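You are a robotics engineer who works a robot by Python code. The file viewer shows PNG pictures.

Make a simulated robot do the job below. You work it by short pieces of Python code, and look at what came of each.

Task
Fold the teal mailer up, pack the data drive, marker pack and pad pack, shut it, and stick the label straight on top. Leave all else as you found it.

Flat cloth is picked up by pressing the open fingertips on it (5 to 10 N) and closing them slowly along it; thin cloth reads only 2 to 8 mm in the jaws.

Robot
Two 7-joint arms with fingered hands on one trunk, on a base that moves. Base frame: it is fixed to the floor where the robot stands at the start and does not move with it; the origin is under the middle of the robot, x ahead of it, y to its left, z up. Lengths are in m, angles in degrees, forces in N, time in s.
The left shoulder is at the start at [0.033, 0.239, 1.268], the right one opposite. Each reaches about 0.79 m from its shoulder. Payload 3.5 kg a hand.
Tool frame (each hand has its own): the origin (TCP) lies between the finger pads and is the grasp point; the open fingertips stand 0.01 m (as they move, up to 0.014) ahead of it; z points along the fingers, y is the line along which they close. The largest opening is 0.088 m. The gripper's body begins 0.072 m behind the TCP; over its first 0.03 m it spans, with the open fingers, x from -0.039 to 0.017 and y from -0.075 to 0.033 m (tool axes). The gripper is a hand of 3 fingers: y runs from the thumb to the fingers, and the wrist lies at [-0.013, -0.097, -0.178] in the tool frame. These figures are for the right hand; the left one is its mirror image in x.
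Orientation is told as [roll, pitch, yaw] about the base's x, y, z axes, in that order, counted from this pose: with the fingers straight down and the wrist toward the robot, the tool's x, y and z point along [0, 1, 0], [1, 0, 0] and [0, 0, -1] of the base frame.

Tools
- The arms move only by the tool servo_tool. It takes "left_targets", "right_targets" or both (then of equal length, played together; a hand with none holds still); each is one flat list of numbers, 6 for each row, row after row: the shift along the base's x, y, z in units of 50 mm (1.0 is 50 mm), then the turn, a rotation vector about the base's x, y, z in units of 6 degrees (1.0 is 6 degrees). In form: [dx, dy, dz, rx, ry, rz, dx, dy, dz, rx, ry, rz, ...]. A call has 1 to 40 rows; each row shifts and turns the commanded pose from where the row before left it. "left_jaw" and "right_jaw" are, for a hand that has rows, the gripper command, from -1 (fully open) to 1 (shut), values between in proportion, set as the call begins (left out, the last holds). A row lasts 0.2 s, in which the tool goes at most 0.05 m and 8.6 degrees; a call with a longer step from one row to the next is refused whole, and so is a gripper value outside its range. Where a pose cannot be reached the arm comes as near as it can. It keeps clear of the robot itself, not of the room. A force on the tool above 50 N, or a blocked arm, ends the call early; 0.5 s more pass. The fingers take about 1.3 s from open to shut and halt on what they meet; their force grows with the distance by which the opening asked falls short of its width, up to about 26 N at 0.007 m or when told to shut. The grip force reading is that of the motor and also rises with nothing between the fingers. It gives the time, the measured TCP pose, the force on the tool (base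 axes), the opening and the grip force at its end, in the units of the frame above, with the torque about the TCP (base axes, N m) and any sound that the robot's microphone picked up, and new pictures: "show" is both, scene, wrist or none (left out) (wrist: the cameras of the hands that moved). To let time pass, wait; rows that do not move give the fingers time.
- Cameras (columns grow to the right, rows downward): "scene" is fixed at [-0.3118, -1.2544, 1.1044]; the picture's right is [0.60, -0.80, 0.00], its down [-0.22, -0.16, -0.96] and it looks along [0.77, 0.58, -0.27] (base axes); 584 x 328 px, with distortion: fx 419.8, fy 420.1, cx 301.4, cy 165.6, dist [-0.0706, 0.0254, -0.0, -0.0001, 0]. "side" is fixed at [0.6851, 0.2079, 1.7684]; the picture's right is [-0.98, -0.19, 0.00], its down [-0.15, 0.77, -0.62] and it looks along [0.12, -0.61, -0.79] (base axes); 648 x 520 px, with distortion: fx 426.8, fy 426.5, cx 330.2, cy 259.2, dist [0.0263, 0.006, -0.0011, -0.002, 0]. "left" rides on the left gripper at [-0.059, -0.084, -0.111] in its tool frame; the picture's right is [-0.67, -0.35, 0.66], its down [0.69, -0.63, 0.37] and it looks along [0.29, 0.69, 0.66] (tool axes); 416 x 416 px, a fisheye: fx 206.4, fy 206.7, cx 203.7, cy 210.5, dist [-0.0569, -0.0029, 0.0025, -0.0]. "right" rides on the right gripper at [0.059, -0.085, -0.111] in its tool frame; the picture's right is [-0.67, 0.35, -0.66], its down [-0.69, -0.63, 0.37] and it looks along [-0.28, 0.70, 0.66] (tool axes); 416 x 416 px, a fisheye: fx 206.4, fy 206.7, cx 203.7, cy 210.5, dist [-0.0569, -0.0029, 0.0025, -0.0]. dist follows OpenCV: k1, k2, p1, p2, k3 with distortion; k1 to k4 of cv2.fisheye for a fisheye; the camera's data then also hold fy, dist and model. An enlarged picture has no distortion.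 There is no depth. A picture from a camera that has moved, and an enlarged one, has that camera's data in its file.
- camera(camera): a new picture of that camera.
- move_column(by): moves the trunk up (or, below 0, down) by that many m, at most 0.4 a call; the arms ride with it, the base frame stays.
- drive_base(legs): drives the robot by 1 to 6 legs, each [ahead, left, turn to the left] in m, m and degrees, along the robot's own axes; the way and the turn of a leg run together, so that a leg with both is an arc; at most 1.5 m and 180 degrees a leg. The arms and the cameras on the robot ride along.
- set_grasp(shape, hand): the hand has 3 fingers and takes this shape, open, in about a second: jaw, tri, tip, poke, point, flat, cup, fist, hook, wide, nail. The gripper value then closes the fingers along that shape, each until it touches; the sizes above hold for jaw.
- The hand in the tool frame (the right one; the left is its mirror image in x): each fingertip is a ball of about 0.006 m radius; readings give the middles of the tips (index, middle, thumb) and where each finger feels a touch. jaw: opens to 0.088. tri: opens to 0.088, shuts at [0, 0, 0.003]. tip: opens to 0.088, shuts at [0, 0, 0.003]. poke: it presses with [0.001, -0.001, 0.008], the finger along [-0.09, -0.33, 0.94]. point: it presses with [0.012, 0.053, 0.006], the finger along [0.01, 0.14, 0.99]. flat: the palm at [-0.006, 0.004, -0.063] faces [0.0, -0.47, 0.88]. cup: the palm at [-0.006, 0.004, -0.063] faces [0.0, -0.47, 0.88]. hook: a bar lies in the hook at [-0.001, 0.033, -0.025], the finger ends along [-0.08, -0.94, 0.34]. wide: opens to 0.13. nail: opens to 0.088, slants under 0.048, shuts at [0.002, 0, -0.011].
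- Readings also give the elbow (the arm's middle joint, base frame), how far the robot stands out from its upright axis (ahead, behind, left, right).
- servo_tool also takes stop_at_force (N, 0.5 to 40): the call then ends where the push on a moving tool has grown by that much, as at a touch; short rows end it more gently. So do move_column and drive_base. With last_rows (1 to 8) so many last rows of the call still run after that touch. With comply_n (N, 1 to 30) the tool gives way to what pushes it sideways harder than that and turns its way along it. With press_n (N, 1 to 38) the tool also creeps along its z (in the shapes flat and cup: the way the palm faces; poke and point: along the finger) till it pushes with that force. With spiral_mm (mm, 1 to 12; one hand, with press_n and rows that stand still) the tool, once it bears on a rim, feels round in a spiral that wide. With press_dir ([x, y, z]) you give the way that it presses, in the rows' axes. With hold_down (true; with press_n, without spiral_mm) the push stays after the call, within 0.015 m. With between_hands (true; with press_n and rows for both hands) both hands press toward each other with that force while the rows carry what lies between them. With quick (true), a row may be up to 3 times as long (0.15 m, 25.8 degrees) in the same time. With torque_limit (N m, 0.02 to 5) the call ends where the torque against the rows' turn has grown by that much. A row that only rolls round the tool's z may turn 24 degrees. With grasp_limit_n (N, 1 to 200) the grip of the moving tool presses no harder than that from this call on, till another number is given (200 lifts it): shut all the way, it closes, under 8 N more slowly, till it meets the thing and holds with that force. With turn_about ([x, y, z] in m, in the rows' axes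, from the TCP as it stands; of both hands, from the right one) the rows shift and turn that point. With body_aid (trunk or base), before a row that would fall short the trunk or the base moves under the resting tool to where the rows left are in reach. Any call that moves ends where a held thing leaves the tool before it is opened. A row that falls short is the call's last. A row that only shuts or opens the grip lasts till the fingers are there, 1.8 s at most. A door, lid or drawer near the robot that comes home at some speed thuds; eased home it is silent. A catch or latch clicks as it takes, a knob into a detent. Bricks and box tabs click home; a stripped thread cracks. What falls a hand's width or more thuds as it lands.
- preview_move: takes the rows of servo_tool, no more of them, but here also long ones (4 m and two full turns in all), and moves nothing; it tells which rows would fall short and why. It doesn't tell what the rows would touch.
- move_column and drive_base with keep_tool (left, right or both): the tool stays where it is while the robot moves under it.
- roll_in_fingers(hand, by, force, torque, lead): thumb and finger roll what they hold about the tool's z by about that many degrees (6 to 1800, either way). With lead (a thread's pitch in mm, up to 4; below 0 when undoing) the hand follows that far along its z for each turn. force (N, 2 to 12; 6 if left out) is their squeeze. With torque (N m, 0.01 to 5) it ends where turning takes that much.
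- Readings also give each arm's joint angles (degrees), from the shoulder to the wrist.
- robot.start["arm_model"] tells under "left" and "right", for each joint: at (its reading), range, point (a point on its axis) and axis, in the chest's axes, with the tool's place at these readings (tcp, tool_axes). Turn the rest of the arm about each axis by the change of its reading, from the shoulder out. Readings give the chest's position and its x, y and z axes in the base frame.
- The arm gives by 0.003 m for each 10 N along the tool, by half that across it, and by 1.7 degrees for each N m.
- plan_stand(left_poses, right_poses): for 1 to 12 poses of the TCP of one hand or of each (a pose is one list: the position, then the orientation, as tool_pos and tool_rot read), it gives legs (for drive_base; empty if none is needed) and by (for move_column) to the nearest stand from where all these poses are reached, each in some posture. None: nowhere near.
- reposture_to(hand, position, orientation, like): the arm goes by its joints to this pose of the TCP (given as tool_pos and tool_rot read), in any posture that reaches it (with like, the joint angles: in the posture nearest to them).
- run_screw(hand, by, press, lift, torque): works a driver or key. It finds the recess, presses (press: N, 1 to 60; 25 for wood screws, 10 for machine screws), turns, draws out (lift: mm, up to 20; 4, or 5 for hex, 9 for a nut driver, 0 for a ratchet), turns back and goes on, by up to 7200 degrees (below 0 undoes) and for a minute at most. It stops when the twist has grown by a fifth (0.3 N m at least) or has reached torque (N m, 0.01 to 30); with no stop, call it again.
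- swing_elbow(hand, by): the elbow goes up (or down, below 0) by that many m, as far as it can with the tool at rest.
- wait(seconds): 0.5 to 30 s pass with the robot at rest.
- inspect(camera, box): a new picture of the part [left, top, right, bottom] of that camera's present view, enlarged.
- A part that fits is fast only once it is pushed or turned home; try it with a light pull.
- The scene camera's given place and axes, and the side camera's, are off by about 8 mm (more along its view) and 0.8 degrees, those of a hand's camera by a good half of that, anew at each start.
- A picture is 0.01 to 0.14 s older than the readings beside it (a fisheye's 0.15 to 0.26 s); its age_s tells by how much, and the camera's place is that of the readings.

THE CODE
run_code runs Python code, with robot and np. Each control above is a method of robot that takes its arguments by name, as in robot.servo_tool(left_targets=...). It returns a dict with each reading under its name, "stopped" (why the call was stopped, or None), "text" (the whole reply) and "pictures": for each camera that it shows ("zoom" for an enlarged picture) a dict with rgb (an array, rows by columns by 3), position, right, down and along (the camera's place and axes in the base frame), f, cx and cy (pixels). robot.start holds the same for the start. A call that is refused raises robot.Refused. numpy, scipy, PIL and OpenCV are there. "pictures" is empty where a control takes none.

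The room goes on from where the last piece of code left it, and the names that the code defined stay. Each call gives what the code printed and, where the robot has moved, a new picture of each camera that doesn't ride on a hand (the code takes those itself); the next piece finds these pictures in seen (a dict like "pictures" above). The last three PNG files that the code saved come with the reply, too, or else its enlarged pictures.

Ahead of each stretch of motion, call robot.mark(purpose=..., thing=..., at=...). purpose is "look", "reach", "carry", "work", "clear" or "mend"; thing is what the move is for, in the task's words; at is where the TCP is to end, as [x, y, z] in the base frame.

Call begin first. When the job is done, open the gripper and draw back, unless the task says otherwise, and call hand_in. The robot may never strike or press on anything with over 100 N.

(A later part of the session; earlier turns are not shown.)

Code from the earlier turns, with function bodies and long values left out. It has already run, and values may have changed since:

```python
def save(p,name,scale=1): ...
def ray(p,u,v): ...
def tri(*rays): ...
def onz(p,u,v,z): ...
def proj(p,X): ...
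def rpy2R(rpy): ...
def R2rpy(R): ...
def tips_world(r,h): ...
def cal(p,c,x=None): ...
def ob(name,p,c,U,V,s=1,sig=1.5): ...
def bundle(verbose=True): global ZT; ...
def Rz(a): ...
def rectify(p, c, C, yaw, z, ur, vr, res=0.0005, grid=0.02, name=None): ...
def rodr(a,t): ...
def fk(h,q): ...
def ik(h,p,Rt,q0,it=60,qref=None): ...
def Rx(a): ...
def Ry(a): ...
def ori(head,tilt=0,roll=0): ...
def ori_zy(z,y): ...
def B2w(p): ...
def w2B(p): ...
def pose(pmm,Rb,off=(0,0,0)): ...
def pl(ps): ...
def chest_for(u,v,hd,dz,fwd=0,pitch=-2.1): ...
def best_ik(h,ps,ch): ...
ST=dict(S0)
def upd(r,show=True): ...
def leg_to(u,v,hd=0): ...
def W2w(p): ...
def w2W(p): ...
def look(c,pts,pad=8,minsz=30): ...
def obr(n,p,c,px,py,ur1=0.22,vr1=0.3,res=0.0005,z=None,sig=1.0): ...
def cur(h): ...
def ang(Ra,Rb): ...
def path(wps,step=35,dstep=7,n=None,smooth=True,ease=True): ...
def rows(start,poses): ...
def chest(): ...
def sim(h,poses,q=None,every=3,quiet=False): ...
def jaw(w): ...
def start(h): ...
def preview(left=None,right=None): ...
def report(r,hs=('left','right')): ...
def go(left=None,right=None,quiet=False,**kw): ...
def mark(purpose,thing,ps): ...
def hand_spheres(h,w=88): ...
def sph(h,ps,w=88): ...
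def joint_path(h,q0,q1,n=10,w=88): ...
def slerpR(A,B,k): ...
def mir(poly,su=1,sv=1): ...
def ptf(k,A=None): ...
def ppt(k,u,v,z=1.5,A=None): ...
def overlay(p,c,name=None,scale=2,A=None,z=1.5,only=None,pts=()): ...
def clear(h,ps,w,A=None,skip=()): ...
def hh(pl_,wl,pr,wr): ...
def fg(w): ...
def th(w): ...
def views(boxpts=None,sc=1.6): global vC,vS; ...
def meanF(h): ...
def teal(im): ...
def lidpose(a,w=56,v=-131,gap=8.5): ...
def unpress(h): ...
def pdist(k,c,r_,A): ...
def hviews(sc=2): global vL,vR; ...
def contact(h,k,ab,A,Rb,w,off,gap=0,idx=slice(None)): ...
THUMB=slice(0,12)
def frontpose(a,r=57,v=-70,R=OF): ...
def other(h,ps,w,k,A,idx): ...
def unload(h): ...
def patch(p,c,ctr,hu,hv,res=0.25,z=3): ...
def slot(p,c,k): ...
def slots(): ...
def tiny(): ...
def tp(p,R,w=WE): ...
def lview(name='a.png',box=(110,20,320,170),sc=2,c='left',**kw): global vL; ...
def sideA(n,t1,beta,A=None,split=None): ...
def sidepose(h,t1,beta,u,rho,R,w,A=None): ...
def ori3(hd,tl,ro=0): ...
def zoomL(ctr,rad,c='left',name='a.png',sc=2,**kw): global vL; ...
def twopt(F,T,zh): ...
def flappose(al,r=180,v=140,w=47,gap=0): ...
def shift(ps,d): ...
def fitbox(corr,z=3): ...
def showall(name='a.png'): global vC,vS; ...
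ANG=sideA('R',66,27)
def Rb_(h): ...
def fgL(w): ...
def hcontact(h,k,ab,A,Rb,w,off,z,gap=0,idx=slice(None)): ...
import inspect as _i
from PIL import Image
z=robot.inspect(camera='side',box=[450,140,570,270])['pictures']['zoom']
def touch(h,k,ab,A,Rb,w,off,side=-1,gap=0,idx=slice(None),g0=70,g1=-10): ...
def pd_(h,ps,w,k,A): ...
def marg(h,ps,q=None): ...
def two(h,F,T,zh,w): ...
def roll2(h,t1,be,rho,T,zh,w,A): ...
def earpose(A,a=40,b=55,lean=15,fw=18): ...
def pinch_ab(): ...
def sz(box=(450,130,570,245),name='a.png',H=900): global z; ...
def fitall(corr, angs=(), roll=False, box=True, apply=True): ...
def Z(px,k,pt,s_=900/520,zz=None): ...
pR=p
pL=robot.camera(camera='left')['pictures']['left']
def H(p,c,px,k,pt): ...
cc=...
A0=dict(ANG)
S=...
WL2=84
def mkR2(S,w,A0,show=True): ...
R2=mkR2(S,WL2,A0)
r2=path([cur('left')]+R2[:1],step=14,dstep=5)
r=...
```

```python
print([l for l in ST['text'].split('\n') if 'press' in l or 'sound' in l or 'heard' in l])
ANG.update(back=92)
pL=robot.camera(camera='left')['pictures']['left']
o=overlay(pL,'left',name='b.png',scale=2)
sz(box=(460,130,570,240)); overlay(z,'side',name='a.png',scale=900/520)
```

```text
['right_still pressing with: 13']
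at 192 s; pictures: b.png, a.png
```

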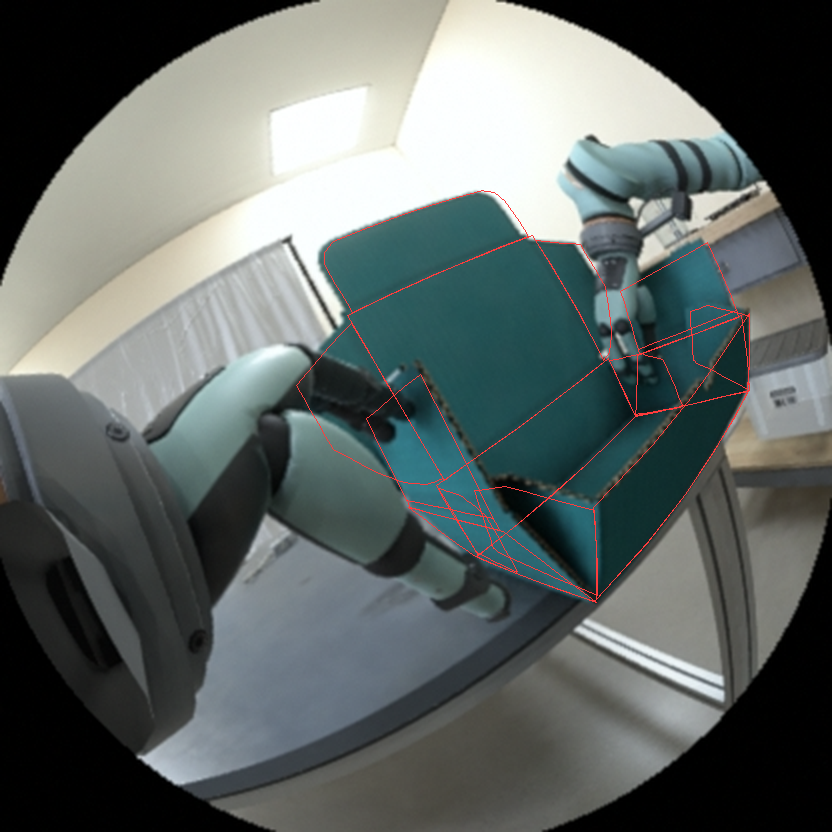

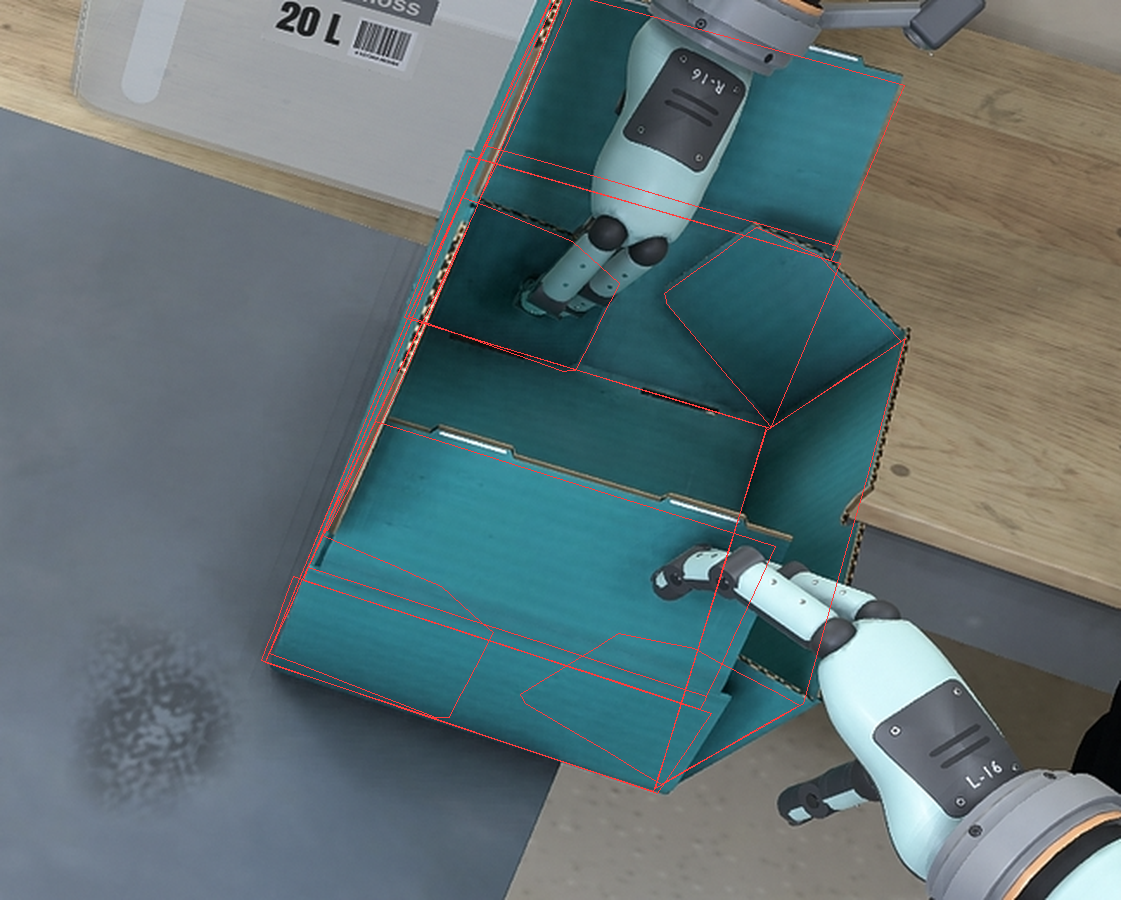

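```python
cc=[Z((487,345),'base',(40.5,-112,3)),Z((679,402),'base',(-40.5,-112,3)),Z((269,663),'base',(78,118.5,0.5)),Z((668,796),'base',(-78,118.5,0.5)),
    Z((908,331),'front',(-147.5,-116,1.5)),Z((812,702),'front',(-147.5,116,1.5)),Z((793,539),'inL',(-71,266,1.5)),Z((730,696),'spL',(-78,196.3,0)),
    H(pL,'left',(596,500),'front',(-147.5,116,1.5)),H(pL,'left',(748,311),'front',(-147.5,-116,1.5)),H(pL,'left',(420,362),'inL',(-71,266,1.5)),H(pL,'left',(597,603),'base',(-78,118.5,0.5))]
x=fitall(cc,('front','outL','betaL'))
A0=dict(ANG); A0.update(back=90,bearR=91,bearL=88,fearL=88)
R2=mkR2(S,WL2,A0,show=False)
r2=path([cur('left')]+R2[1:6],step=11,dstep=4); print(len(r2))
preview(left=r2)
mark('work','teal mailer (front wall upright, left side wall up)',r2[-1])
r=go(left=r2+[r2[-1]]*2); print(r['stopped'])
ANG.update(sideA('L',83,34,ANG)); ANG.update(front=87,fearL=89,fearR=88,bearL=90)
pL=robot.camera(camera='left')['pictures']['left']
o=overlay(pL,'left',name='b.png',scale=2)
sz(box=(460,130,570,240)); overlay(z,'side',name='a.png',scale=900/520)
```

```text
du,dv,dyaw,roll [-1.6 -1.   0.8  0. ] {'front': 64.0, 'outL': 73.0, 'betaL': 20.1} res [1.5 0.9 1.7 1.  1.  0.8 2.  1.  1.6 0.2 3.  2.4]
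13
left hand would fall short: row 4, 5, 6, 7 (row 4: the arm would meet the robot's body; short by 0.004 m and 2.0 degrees; another posture of the arm reaches the last pose; with body_aid the robot looks for a place from which the rows are in reach)
left fingertips at the last pose, as now bent (base frame): [[0.28, -0.828, 0.893], [0.287, -0.816, 0.89], [0.223, -0.812, 0.816]]
t 193.7 stopped None
left B [-85.9 145.6  98.8] z [ 0.58 -0.45 -0.68] y [ 0.69 -0.16  0.7 ] F_B [ 0.5  0.4 -1. ] w 0.0823 grip 0.1 q [-33.  -0.  -2. 144.  72. -42. -34.]
    tips [[-55.3, 131.3, 132.2], [-46.2, 144.9, 129.0], [-119.0, 153.2, 63.3]]
right B [  22.2 -108.3   39.6] z [ 0.25 -0.19 -0.95] y [ 0.04  0.98 -0.18] F_B [ 0.2 -0.1 13.9] w 0.0001 grip 26.2 q [ 48.  40. -46. 110.  83. -86.  -9.]
    tips [[18.9, -105.8, 35.1], [31.0, -105.9, 38.9], [22.5, -115.1, 38.8]]
   | left_touch: [[-0.0094, 0.0521, 0.0067], -, -]
   | left hand out of reach, approached as far as the arm can: row 4 (row 4: the arm would meet the robot's body; short by 0.004 m and 2.0 degrees)
   | right_touch: [[0.005, -0.0004, 0.0042], [-0.0088, -0.0001, 0.0035], [-0.0008, -0.0047, 0.0019]]
   | left joints allow a turn about the tool's z of: [160.0, 0.0]
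None
at 194 s; pictures: scene, side, b.png, a.png
```

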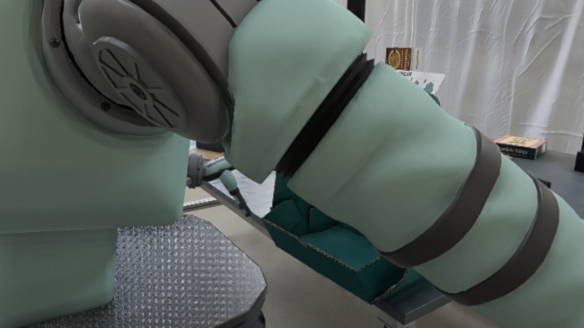

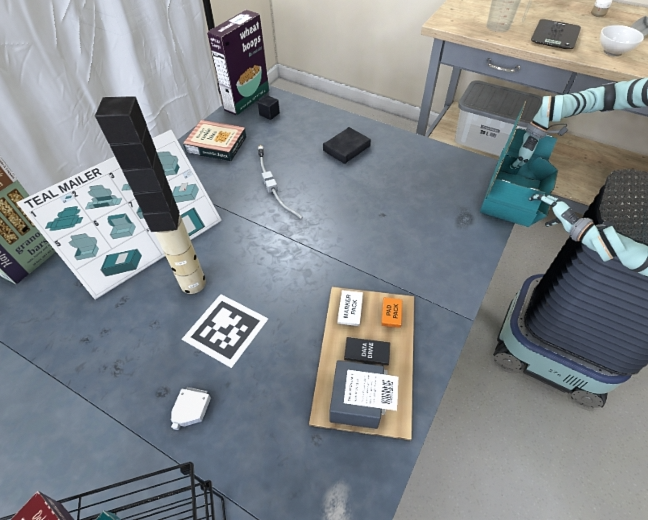

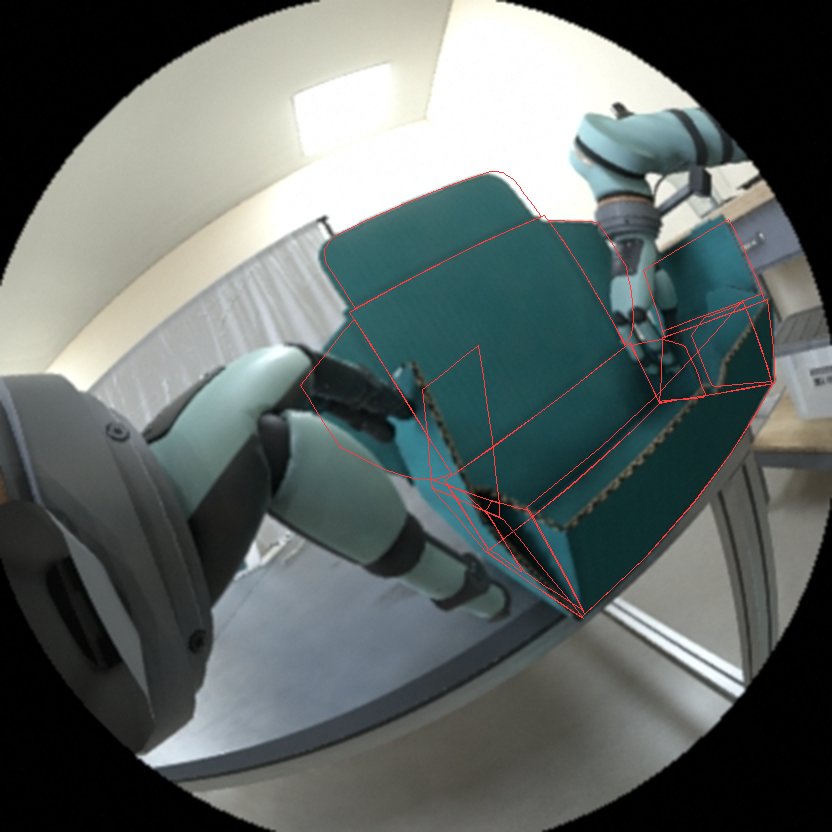

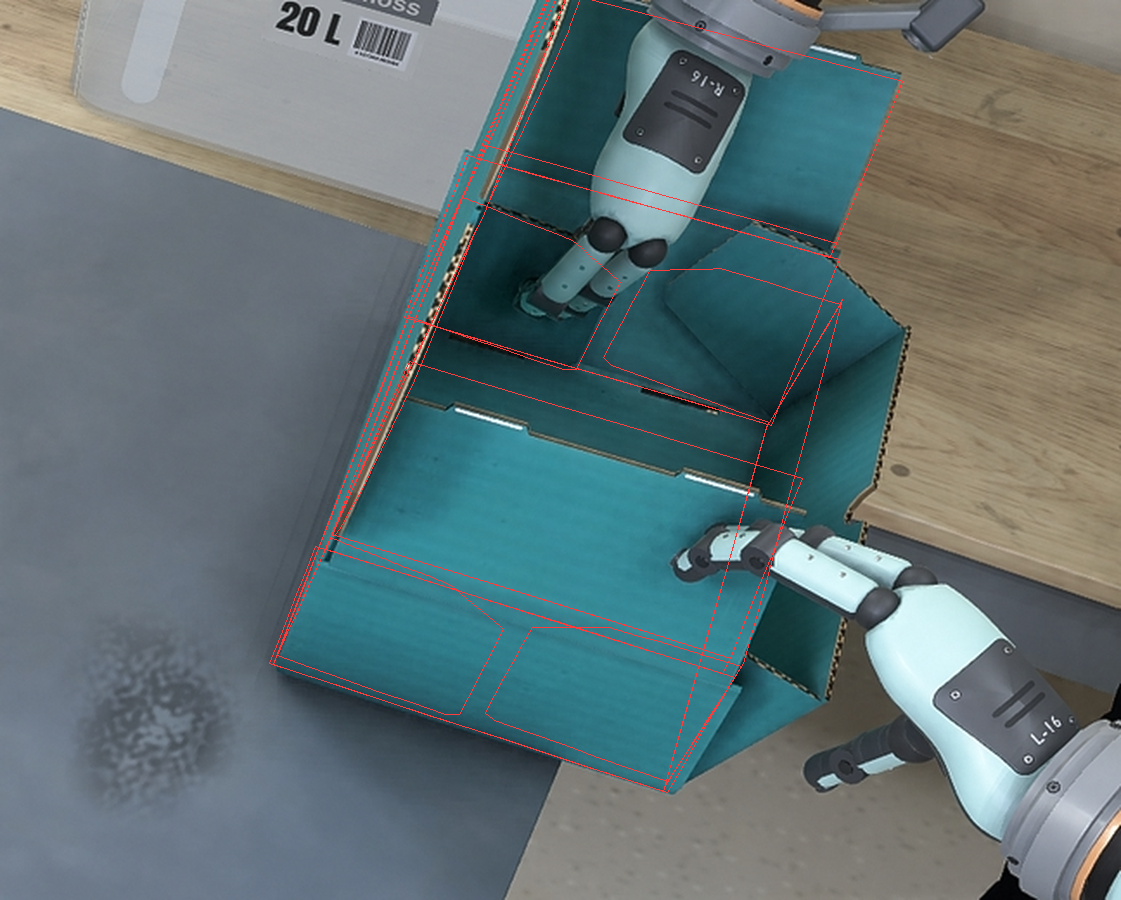

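```python
ANG.update(sideA('L',76,24,ANG)); ANG.update(front=64,fearL=84,fearR=73)
cc=[Z((487,345),'base',(40.5,-112,3)),Z((679,402),'base',(-40.5,-112,3)),Z((277,667),'base',(78,118.5,0.5)),Z((675,796),'base',(-78,118.5,0.5)),
    Z((908,328),'front',(-147.5,-116,1.5)),Z((826,700),'front',(-147.5,116,1.5)),Z((806,512),'inL',(-71,266,1.5)),Z((742,686),'spL',(-78,196.3,0)),
    H(pL,'left',(566,526),'front',(-147.5,116,1.5)),H(pL,'left',(764,297),'front',(-147.5,-116,1.5)),H(pL,'left',(415,363),'inL',(-71,266,1.5)),H(pL,'left',(582,618),'base',(-78,118.5,0.5))]
x=fitall(cc,('front','outL','betaL'))
A0=dict(ANG); A0.update(back=90,bearR=91,bearL=88,fearL=88)
S=[(79,29,51,(-121,134,63),(0.4,-0.68,-0.6),63),(82,32,50,(-122,117,62),(0.45,-0.7,-0.55),63),(82,32,50,(-120,105,61),(0.45,-0.7,-0.55),63),
   (82,33,51,(-102,104,59),(0.45,-0.68,-0.58),77),(83,34,53,(-87,104,56),(0.45,-0.62,-0.62),87),(91,50,55,(-86.5,104,51),(0.35,-0.5,-0.8),88),(91,72,55,(-86.5,104,46),(0.25,-0.4,-0.88),88),(90,95,55,(-86.5,105,42),(0.15,-0.3,-0.95),88),(89,115,54,(-86.5,107,40),(0.1,-0.2,-0.95),88)]
R2=mkR2(S,WL2,A0)
r2=path([cur('left')]+R2,step=11,dstep=4); print(len(r2))
preview(left=r2)
sim('left',R2,every=1)
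```

```text
du,dv,dyaw,roll [-1.3 -0.5  0.8  0. ] {'front': 64.1, 'outL': 76.3, 'betaL': 23.0} res [1.4 0.3 1.6 0.5 1.2 2.2 2.8 1.6 2.1 5.7 1.8 2.9]
79 29 [-88. 130.  99.] tips [[-56.0, 119.0, 133.0], [-48.0, 129.0, 127.0]] 12 thumb-front 15.7 {'fearL': (16, 0), 'outL': (37, 0), 'spL': (42, 0)}
82 32 [-89. 117.  98.] tips [[-56.0, 110.0, 132.0], [-48.0, 119.0, 126.0]] 12 thumb-front 6.0 {'fearL': (8, 0), 'outL': (38, 0), 'spL': (40, 23)}
82 32 [-87. 111.  97.] tips [[-55.0, 109.0, 133.0], [-48.0, 119.0, 125.0]] 12 thumb-front 4.0 {'fearL': (9, 0), 'outL': (40, 0), 'spL': (40, 23)}
82 33 [-71. 110.  96.] tips [[-40.0, 108.0, 133.0], [-33.0, 118.0, 126.0]] 12 thumb-front 4.0 {'fearL': (9, 1), 'outL': (25, 0), 'spL': (31, 1)}
83 34 [-59. 108.  96.] tips [[-29.0, 104.0, 134.0], [-23.0, 115.0, 128.0]] 12 thumb-front -0.1 {'fearL': (6, 1), 'outL': (13, 2), 'spL': (19, 3)}
91 50 [-58.  90.  88.] tips [[-29.0, 70.0, 121.0], [-21.0, 80.0, 119.0]] 12 thumb-front 0.5 {'fearL': (6, 1), 'outL': (7, 1), 'spL': (15, 3)}
91 72 [-54.  82.  75.] tips [[-23.0, 55.0, 101.0], [-14.0, 65.0, 98.0]] 12 thumb-front 0.5 {'fearL': (6, 2), 'outL': (7, 2), 'spL': (14, 5)}
90 95 [-50.  80.  63.] tips [[-16.0, 50.0, 79.0], [-7.0, 61.0, 77.0]] 23 thumb-front 0.6 {'fearL': (4, 3), 'outL': (6, 4), 'spL': (10, 8)}
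89 115 [-47.  83.  54.] tips [[-9.0, 53.0, 63.0], [-2.0, 65.0, 61.0]] 23 thumb-front 0.5 {'fearL': (3, 5), 'outL': (4, 8), 'spL': (7, 8)}
30
every row is in reach
left fingertips at the last pose, as now bent (base frame): [[0.281, -0.884, 0.823], [0.293, -0.875, 0.82], [0.221, -0.812, 0.8]]
left 0 e0.000 m7 [-29.  11.  -3. 137.  94. -36. -37.] elbowB [-514.  310.  111.]
left 1 e0.000 m7 [-30.   9.  -7. 137.  92. -31. -39.] elbowB [-520.  298.  112.]
left 2 e0.000 m9 [-32.   6. -11. 135. 100. -25. -53.] elbowB [-532.  278.  116.]
left 3 e0.000 m11 [-29.   7. -12. 133. 100. -22. -56.] elbowB [-516.  282.  106.]
left 4 e0.000 m13 [-27.   6. -12. 131. 101. -21. -63.] elbowB [-506.  279.   99.]
left 5 e0.000 m8 [-19.  13. -12. 136.  65. -35. -26.] elbowB [-466.  316.   86.]
left 6 e0.000 m6 [-13.  11. -11. 138.  54. -57.  -6.] elbowB [-433.  303.   71.]
left 7 e0.000 m5 [ -6.  10. -13. 139.  49. -76.  12.] elbowB [-396.  297.   62.]
left 8 e0.000 m6 [ -0.   9. -16. 138.  44. -91.  25.] elbowB [-368.  289.   57.]
at 194 s; pictures: scene, side
```

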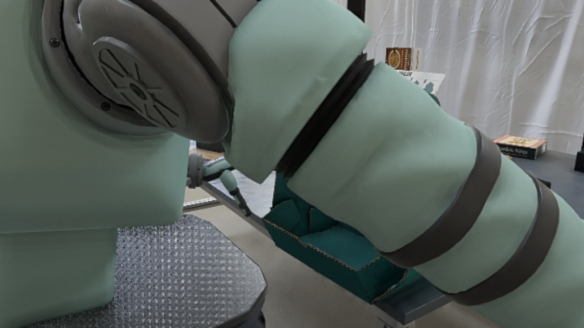

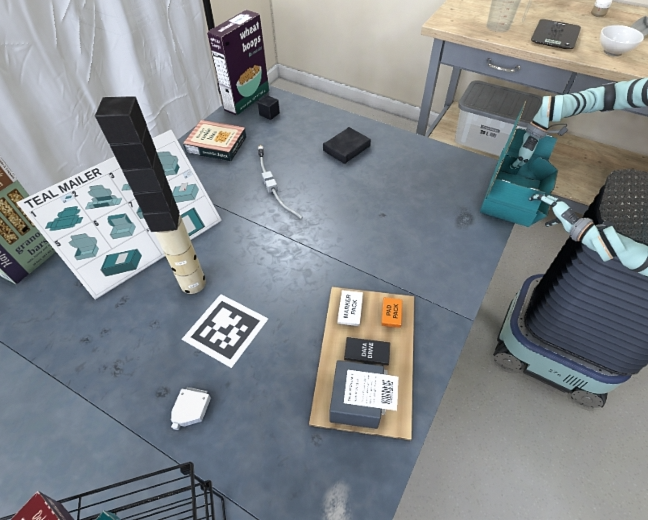

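```python
def chk(boxpx=(460,130,570,240)):
    global pL
    pL=robot.camera(camera='left')['pictures']['left']
    overlay(pL,'left',name='b.png',scale=2)
    sz(box=boxpx); overlay(z,'side',name='a.png',scale=900/520)
def ok(**kw):
    r=robot.preview_move(**{h+'_targets':rows(start(h),ps) for h,ps in kw.items()})
    t=r['text'].split('\n')[0]; good='every row is in reach' in r['text']
    if not good: print(r['text'][:400])
    return good
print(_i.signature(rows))
r2=path([cur('left')]+R2[:4],step=11,dstep=4); print(len(r2))
if ok(left=r2):
    mark('work','teal mailer (front wall upright, left side wall up)',r2[-1])
    r=go(left=r2+[r2[-1]]*2); print(r['stopped'])
    ANG.update(sideA('L',82,33,ANG)); ANG.update(front=73,fearL=87,fearR=78,bearL=90)
    chk()
```

```text
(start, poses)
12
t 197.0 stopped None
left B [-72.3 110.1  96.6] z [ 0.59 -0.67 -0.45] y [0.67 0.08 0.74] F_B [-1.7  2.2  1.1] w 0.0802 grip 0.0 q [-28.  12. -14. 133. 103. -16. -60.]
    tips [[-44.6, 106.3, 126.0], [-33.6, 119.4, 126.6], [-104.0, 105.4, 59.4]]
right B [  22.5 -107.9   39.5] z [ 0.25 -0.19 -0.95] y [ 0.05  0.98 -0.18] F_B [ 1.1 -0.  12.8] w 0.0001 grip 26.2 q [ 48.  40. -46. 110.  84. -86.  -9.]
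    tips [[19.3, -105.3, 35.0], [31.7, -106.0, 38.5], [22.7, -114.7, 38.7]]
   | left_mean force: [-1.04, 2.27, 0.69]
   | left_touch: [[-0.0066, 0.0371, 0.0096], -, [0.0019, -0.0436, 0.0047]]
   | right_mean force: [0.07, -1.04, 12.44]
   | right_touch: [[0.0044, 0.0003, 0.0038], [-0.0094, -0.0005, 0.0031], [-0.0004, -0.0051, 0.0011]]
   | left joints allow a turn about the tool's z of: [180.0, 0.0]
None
at 197 s; pictures: scene, side, b.png, a.png
```

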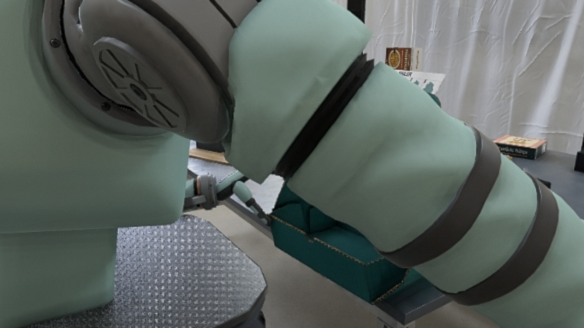

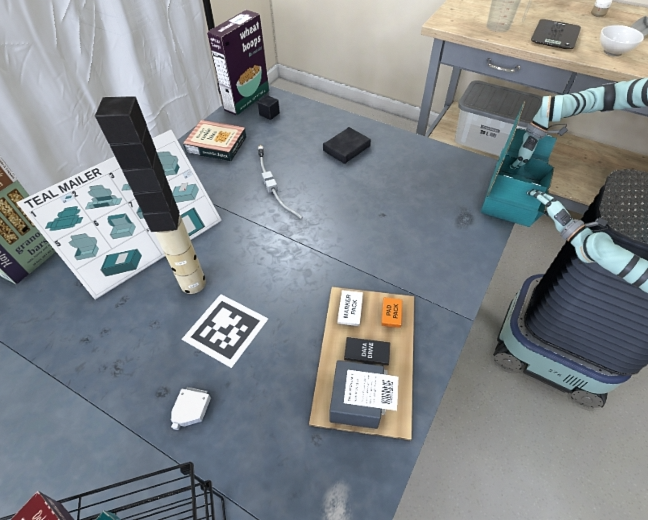

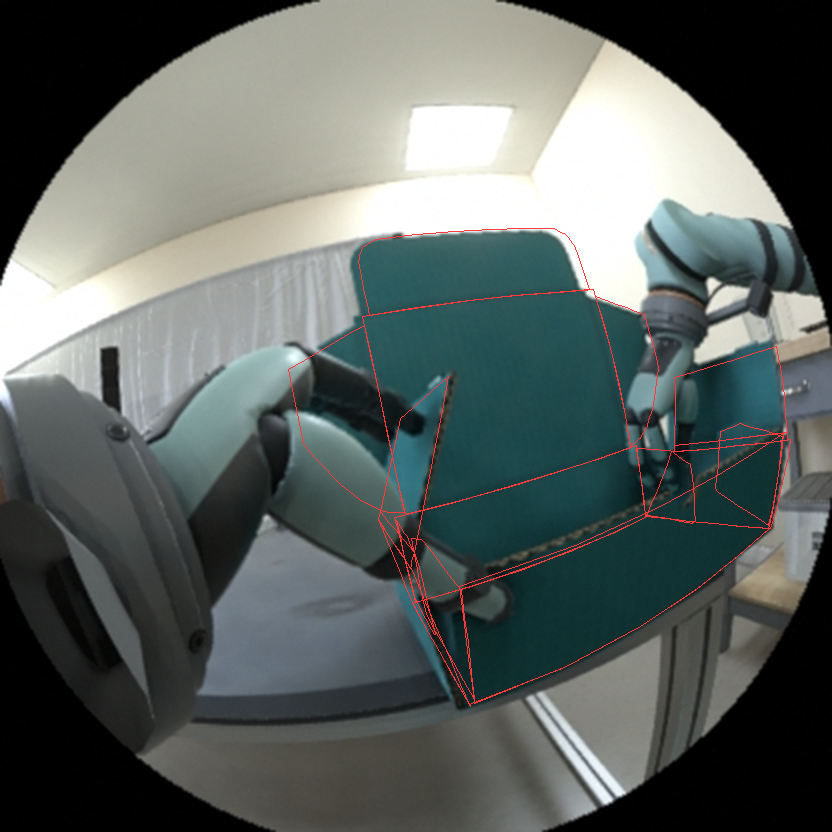

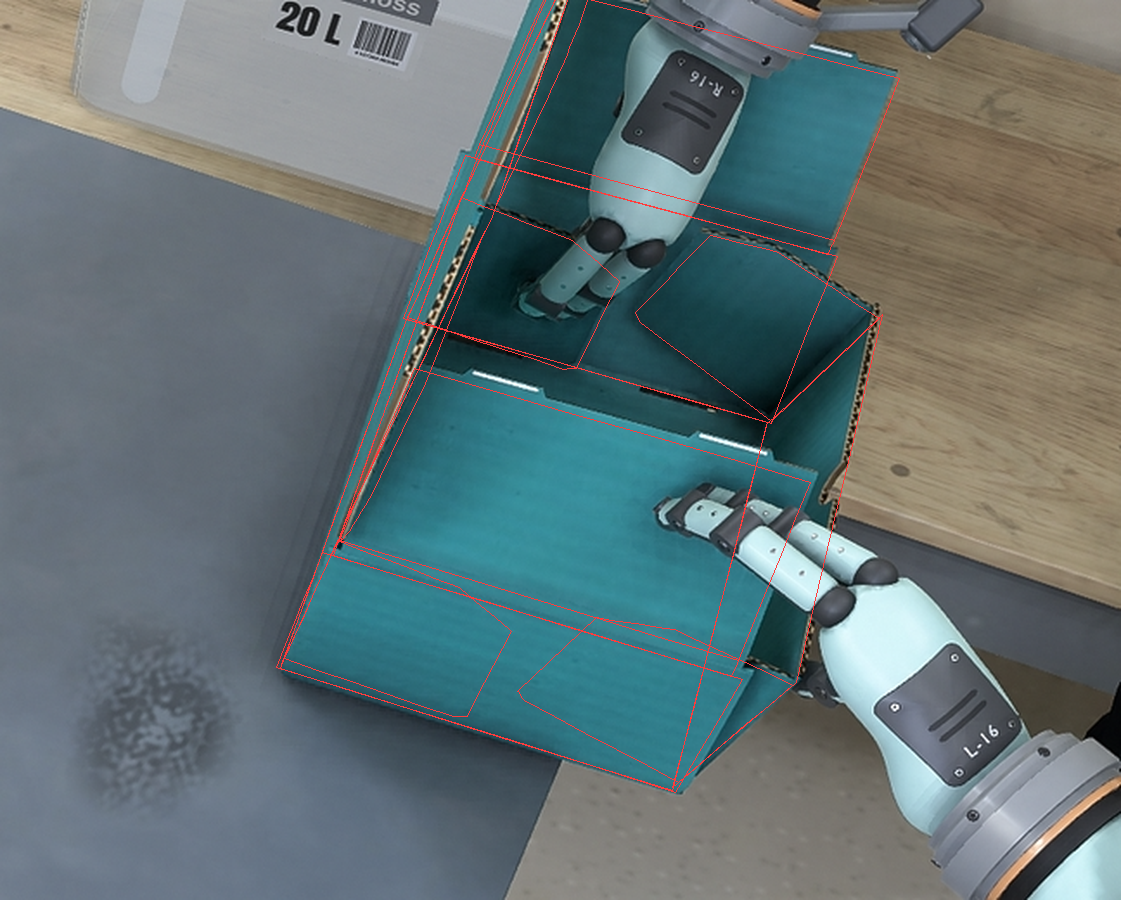

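```python
pR=robot.camera(camera='right')['pictures']['right']
overlay(pR,'right',name='b.png',scale=2)
cc=[Z((679,401),'base',(-40.5,-112,3)),Z((281,671),'base',(78,118.5,0.5)),Z((682,795),'base',(-78,118.5,0.5)),
    Z((877,305),'front',(-147.5,-116,1.5)),Z((801,681),'front',(-147.5,116,1.5)),Z((818,472),'inL',(-71,266,1.5)),Z((753,668),'spL',(-78,196.3,0)),
    H(pL,'left',(453,376),'inL',(-71,266,1.5)),H(pL,'left',(460,708),'base',(-78,118.5,0.5))]
x=fitall(cc,('front','outL','betaL'),apply=False)
x=fitall(cc,('front','outL','betaL'),roll=True,apply=False)
```

```text
du,dv,dyaw,roll [-0.8 -0.2  0.8  0. ] {'front': 74.6, 'outL': 81.6, 'betaL': 34.1} res [0.3 1.  0.4 1.5 1.  4.2 1.7 0.2 5.8]
du,dv,dyaw,roll [-0.8  0.1  0.8  0.2] {'front': 74.6, 'outL': 81.9, 'betaL': 34.0} res [0.6 1.2 0.5 1.2 1.  4.2 1.7 0.2 5.6]
at 197 s; pictures: b.png
```

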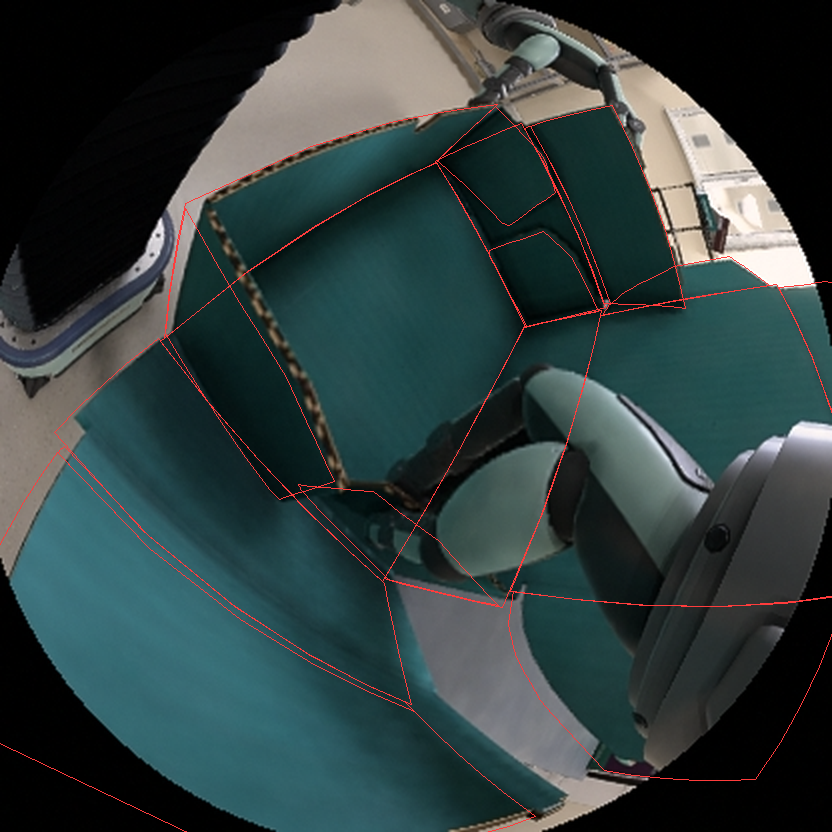

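```python
def crop(p,box,name,sc=4):
    im=Image.fromarray(p['rgb']).crop(box); im=im.resize((im.size[0]*sc,im.size[1]*sc),Image.BICUBIC)
    a=np.array(im).astype(float); a=np.clip(255*(a/255)**0.6,0,255).astype(np.uint8); Image.fromarray(a).save(name)
zr_=robot.inspect(camera='right',box=[205,35,365,195])['pictures']['zoom']
zl_=robot.inspect(camera='left',box=[160,170,360,370])['pictures']['zoom']
def gam(p,name,sc=2,g=0.6):
    a=np.clip(255*(p['rgb']/255.)**g,0,255).astype(np.uint8); Image.fromarray(a).resize((a.shape[1]*sc,a.shape[0]*sc),Image.BICUBIC).save(name)
gam(zr_,'a.png'); gam(zl_,'b.png')
```

```text
at 197 s; pictures: a.png, b.png
```

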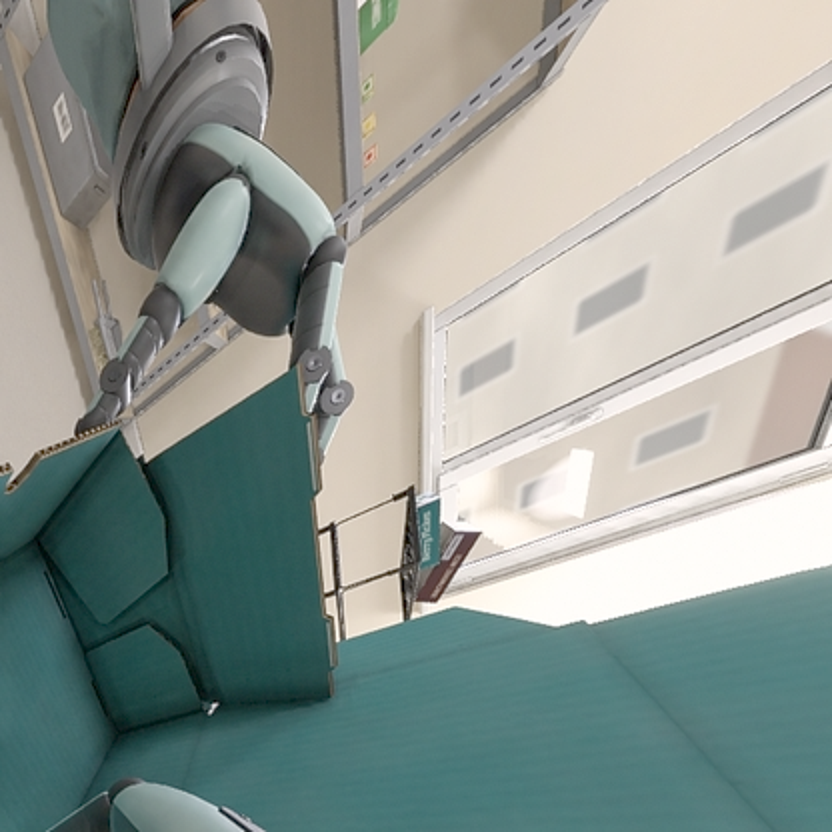

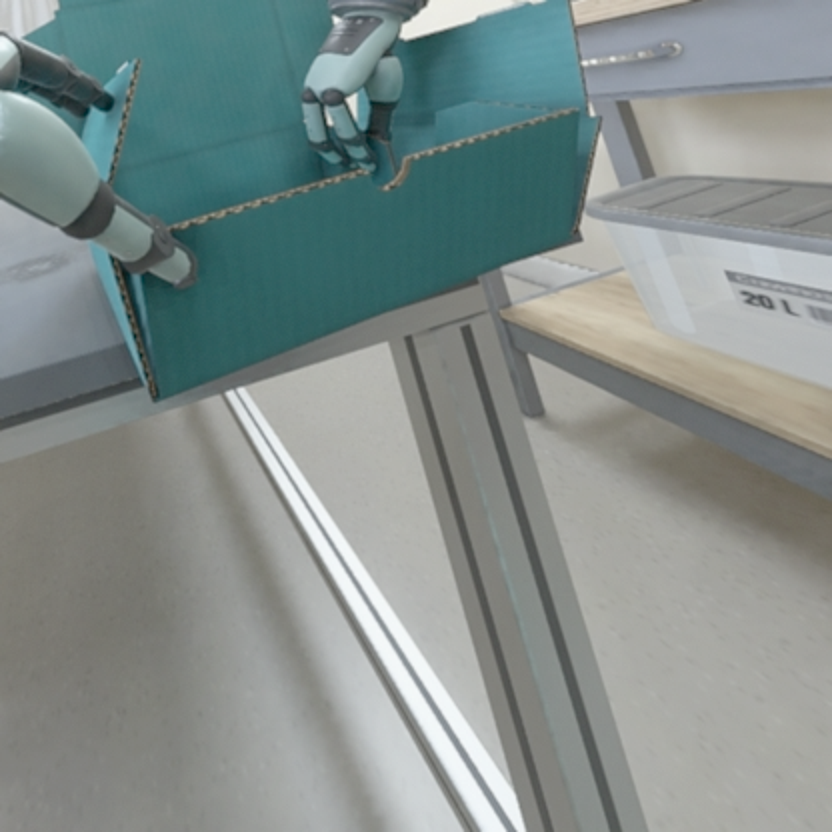

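```python
cc=[H(zr_,'right',(37,540),'base',(-75,113.5,3)),H(zr_,'right',(120,425),'front',(-147.5,115,1.5)),H(zr_,'right',(140,462),'outL',(-78,190,3)),H(zr_,'right',(298,365),'inL',(-71,266,3)),
    H(zr_,'right',(328,698),'inL',(71,266,3)),H(zr_,'right',(116,731),'base',(75,113.5,3)),H(zr_,'right',(55,594),'base',(-40.5,112,3)),
    H(zl_,'left',(157,402),'base',(-78,117.5,0)),H(zl_,'left',(139,59),'inL',(-71,266,1.5)),H(zl_,'left',(578,109),'front',(-147.5,-115,1.5)),H(zl_,'left',(575,238),'base',(-78,-117.5,0)),
    H(pR,'right',(207,203),'front',(-147.5,-116,1.5)),H(pR,'right',(170,335),'base',(-78,-116,1.5)),H(pR,'right',(395,578),'base',(78,-117.5,1.5))]
x=fitall(cc,('front','outL','betaL'),roll=True,apply=False)
x=fitall(cc,('front','outL','betaL'),apply=True)
print(pinch_ab()); report(ST)
```

```text
du,dv,dyaw,roll [-1.1  3.8 -0.2  0.8] {'front': 74.4, 'outL': 86.9, 'betaL': 29.8} res [4.5 1.3 3.3 0.4 3.1 5.2 2.5 1.5 0.9 1.2 1.7 3.8 4.3 2.7]
du,dv,dyaw,roll [-0.9  4.   0.1  0. ] {'front': 74.8, 'outL': 86.1, 'betaL': 29.9} res [4.6 1.4 3.6 0.5 2.9 4.7 2.4 1.7 0.8 4.4 6.3 2.  3.  4.4]
[ 113.4606 -166.3118    2.6346]
t 197.0 stopped None
left B [-71.3 106.2  96.6] z [ 0.59 -0.67 -0.45] y [0.67 0.08 0.74] F_B [-1.7  2.2  1.1] w 0.0802 grip 0.0 q [-28.  12. -14. 133. 103. -16. -60.]
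    tips [[-43.7, 102.3, 126.0], [-32.6, 115.4, 126.6], [-103.0, 101.5, 59.4]]
right B [  23.2 -111.9   39.5] z [ 0.25 -0.19 -0.95] y [ 0.05  0.98 -0.18] F_B [ 1.1 -0.  12.8] w 0.0001 grip 26.2 q [ 48.  40. -46. 110.  84. -86.  -9.]
    tips [[20.0, -109.4, 35.0], [32.4, -110.1, 38.5], [23.4, -118.7, 38.7]]
   | left_mean force: [-1.04, 2.27, 0.69]
   | left_touch: [[-0.0066, 0.0371, 0.0096], -, [0.0019, -0.0436, 0.0047]]
   | right_mean force: [0.07, -1.04, 12.44]
   | right_touch: [[0.0044, 0.0003, 0.0038], [-0.0094, -0.0005, 0.0031], [-0.0004, -0.0051, 0.0011]]
   | left joints allow a turn about the tool's z of: [180.0, 0.0]
at 197 s; pictures: none, as the robot has not moved
```

```python
A0=dict(ANG); A0.update(back=90,bearR=91,bearL=88,fearL=88)
S=[(83,32,54,(-88.5,104,56),(0.45,-0.62,-0.62),87),(91,50,56,(-88,104,51),(0.35,-0.5,-0.8),88),(91,72,56,(-88,104,46),(0.25,-0.4,-0.88),88),(90,95,55,(-88,105,42),(0.15,-0.3,-0.95),88),(89,115,54,(-88,107,40),(0.1,-0.2,-0.95),88)]
R2=mkR2(S,WL2,A0)
r2=path([cur('left')]+R2[:1],step=6,dstep=3); print(len(r2))
if ok(left=r2):
    mark('work','teal mailer (front wall upright)',r2[-1])
    r=go(left=r2+[r2[-1]]*2); print(r['stopped'])
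    ANG.update(sideA('L',85,30,ANG)); ANG.update(front=87,fearL=89,fearR=88,bearL=90)
    zr_=robot.inspect(camera='right',box=[190,35,330,175])['pictures']['zoom']
    gam(zr_,'b.png')
    sz(box=(460,130,570,240)); overlay(z,'side',name='a.png',scale=900/520)
```

```text
83 32 [-61. 109.  96.] tips [[-33.0, 106.0, 136.0], [-26.0, 116.0, 130.0]] 12 thumb-front 1.4 {'fearL': (7, 0), 'outL': (14, 1), 'spL': (21, 2)}
91 50 [-60.  90.  88.] tips [[-32.0, 69.0, 122.0], [-23.0, 79.0, 119.0]] 12 thumb-front 2.0 {'fearL': (7, 1), 'outL': (8, 1), 'spL': (17, 3)}
91 72 [-56.  82.  76.] tips [[-26.0, 54.0, 101.0], [-17.0, 64.0, 99.0]] 12 thumb-front 2.0 {'fearL': (7, 1), 'outL': (8, 2), 'spL': (15, 4)}
90 95 [-51.  80.  63.] tips [[-17.0, 50.0, 79.0], [-9.0, 61.0, 77.0]] 23 thumb-front 2.1 {'fearL': (6, 3), 'outL': (7, 3), 'spL': (12, 8)}
89 115 [-48.  83.  54.] tips [[-11.0, 53.0, 63.0], [-3.0, 65.0, 61.0]] 23 thumb-front 2.0 {'fearL': (4, 5), 'outL': (5, 8), 'spL': (9, 8)}
4
t 198.7 stopped None
left B [-61.  107.1  95. ] z [ 0.65 -0.63 -0.44] y [0.6  0.06 0.8 ] F_B [-0.2  1.5 -0.4] w 0.0761 grip 0.1 q [-28.   8. -12. 131. 113. -20. -75.]
    tips [[-36.7, 103.2, 127.9], [-25.4, 115.6, 128.8], [-85.9, 103.1, 58.5]]
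right B [  23.  -112.8   40.1] z [ 0.25 -0.19 -0.95] y [ 0.06  0.98 -0.19] F_B [ 0.8 -1.6 12.6] w 0.0001 grip 26.2 q [ 48.  40. -46. 110.  84. -86.  -9.]
    tips [[19.7, -110.3, 35.6], [32.6, -109.9, 40.4], [23.1, -119.6, 39.3]]
   | left_mean force: [-0.6, 1.53, 0.44]
   | left_touch: [[-0.0066, 0.0381, 0.0088], -, [0.0028, -0.0417, 0.0046]]
   | right_mean force: [0.59, -0.93, 13.14]
   | right_touch: [[0.0056, 0.0, 0.0048], [-0.0095, -0.0013, 0.0027], [-0.0001, -0.0045, 0.0024]]
   | left joints allow a turn about the tool's z of: [180.0, -60.0]
None
at 199 s; pictures: scene, side, b.png, a.png
```

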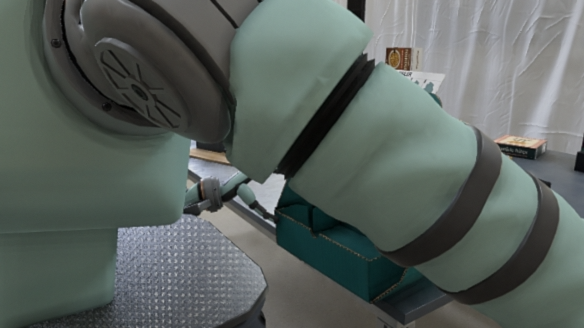

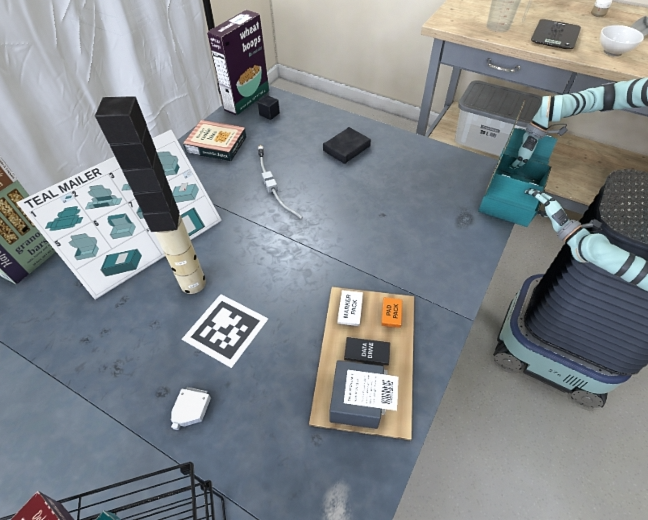

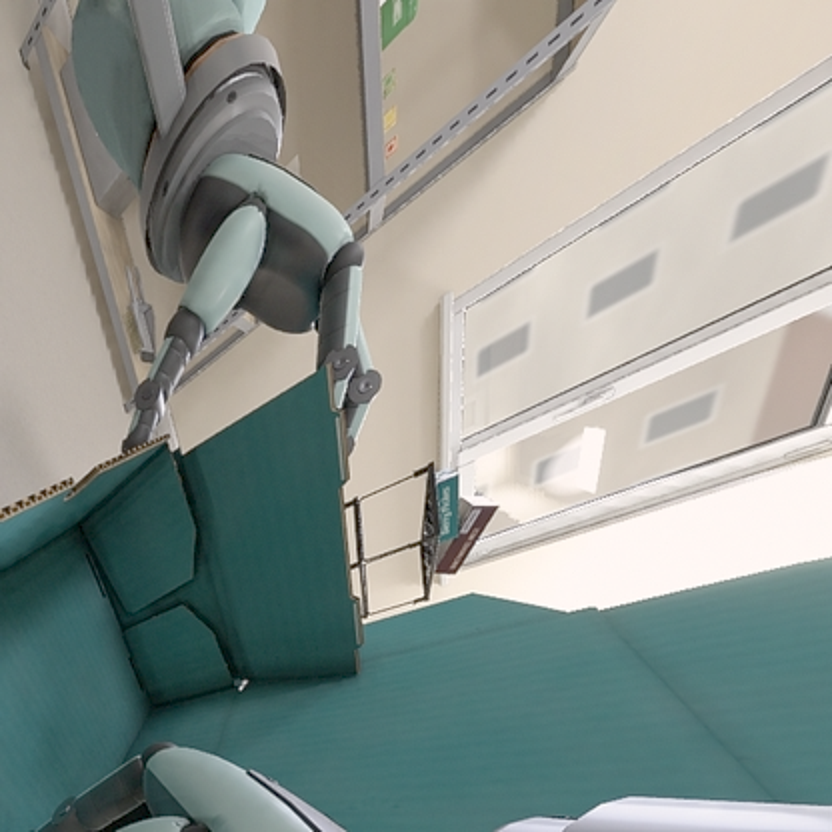

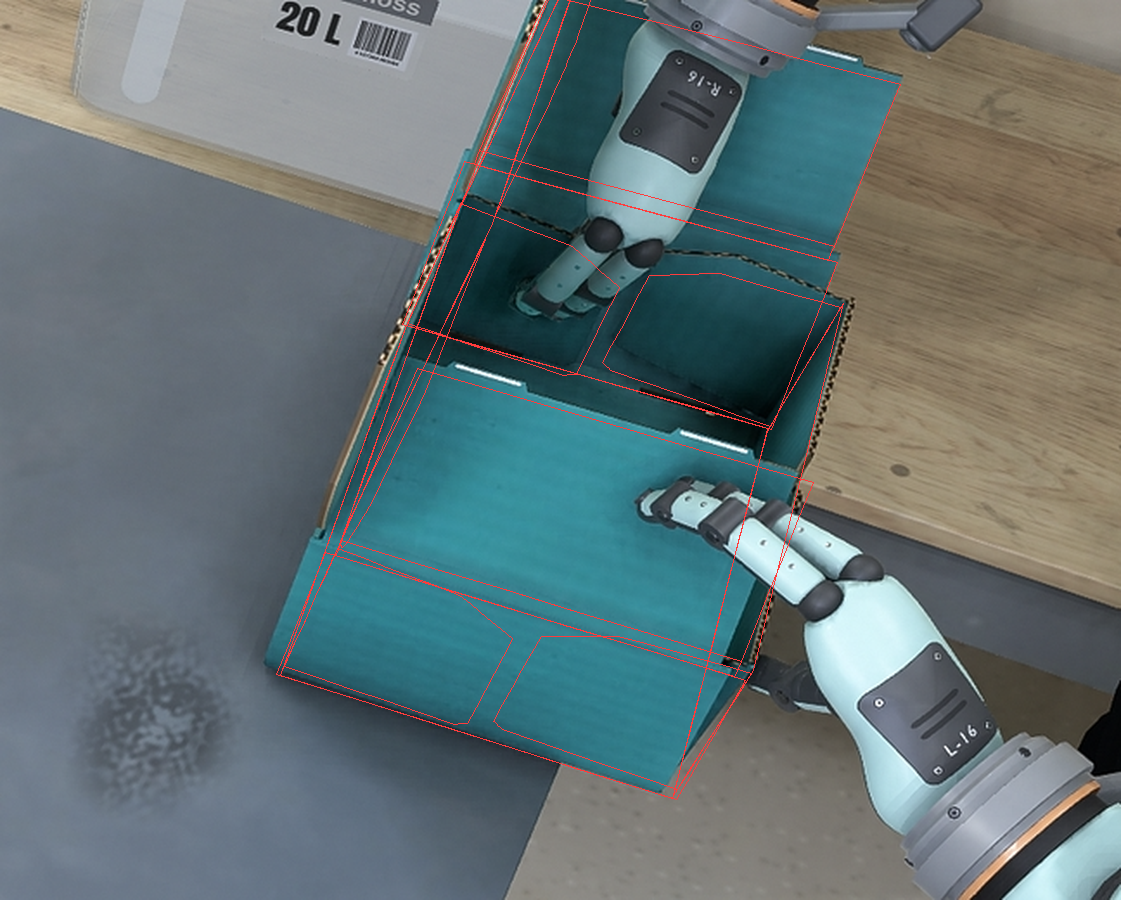

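```python
cs=[Z((679,402),'base',(-40.5,-112,3)),Z((265,664),'base',(78,118.5,0.5)),Z((661,793),'base',(-78,118.5,0.5)),Z((852,298),'front',(-147.5,-116,1.5)),Z((752,665),'front',(-147.5,116,1.5)),Z((798,470),'inL',(-71,266,1.5)),Z((404,357),'inL',(71,266,1.5)),Z((728,667),'spL',(-78,196.3,0)),Z((308,538),'spL',(78,196.3,0)),Z((462,195),'back',(147.5,-116,1.5))]
x=fitall(cs,('front','outL','betaL','back'),apply=False)
cr=[H(zr_,'right',(82,524),'base',(-75,113.5,3)),H(zr_,'right',(167,437),'front',(-147.5,115,1.5)),H(zr_,'right',(174,450),'outL',(-78,190,3)),H(zr_,'right',(327,362),'inL',(-71,266,3)),
    H(zr_,'right',(355,672),'inL',(71,266,3)),H(zr_,'right',(150,705),'base',(75,113.5,3)),H(zr_,'right',(97,575),'base',(-40.5,112,3))]
zl_=robot.inspect(camera='left',box=[160,150,320,330])['pictures']['zoom']; gam(zl_,'b.png')
pL=robot.camera(camera='left')['pictures']['left']
overlay(pL,'left',name='a.png',scale=2)
```

```text
du,dv,dyaw,roll [ 3.6 -4.3 -1.   0. ] {'front': 83.3, 'outL': 80.5, 'betaL': 44.1, 'back': 92.2} res [0.8 0.4 0.1 1.  0.3 3.6 1.7 2.7 3.4 2.9]
at 202 s; pictures: b.png, a.png
```

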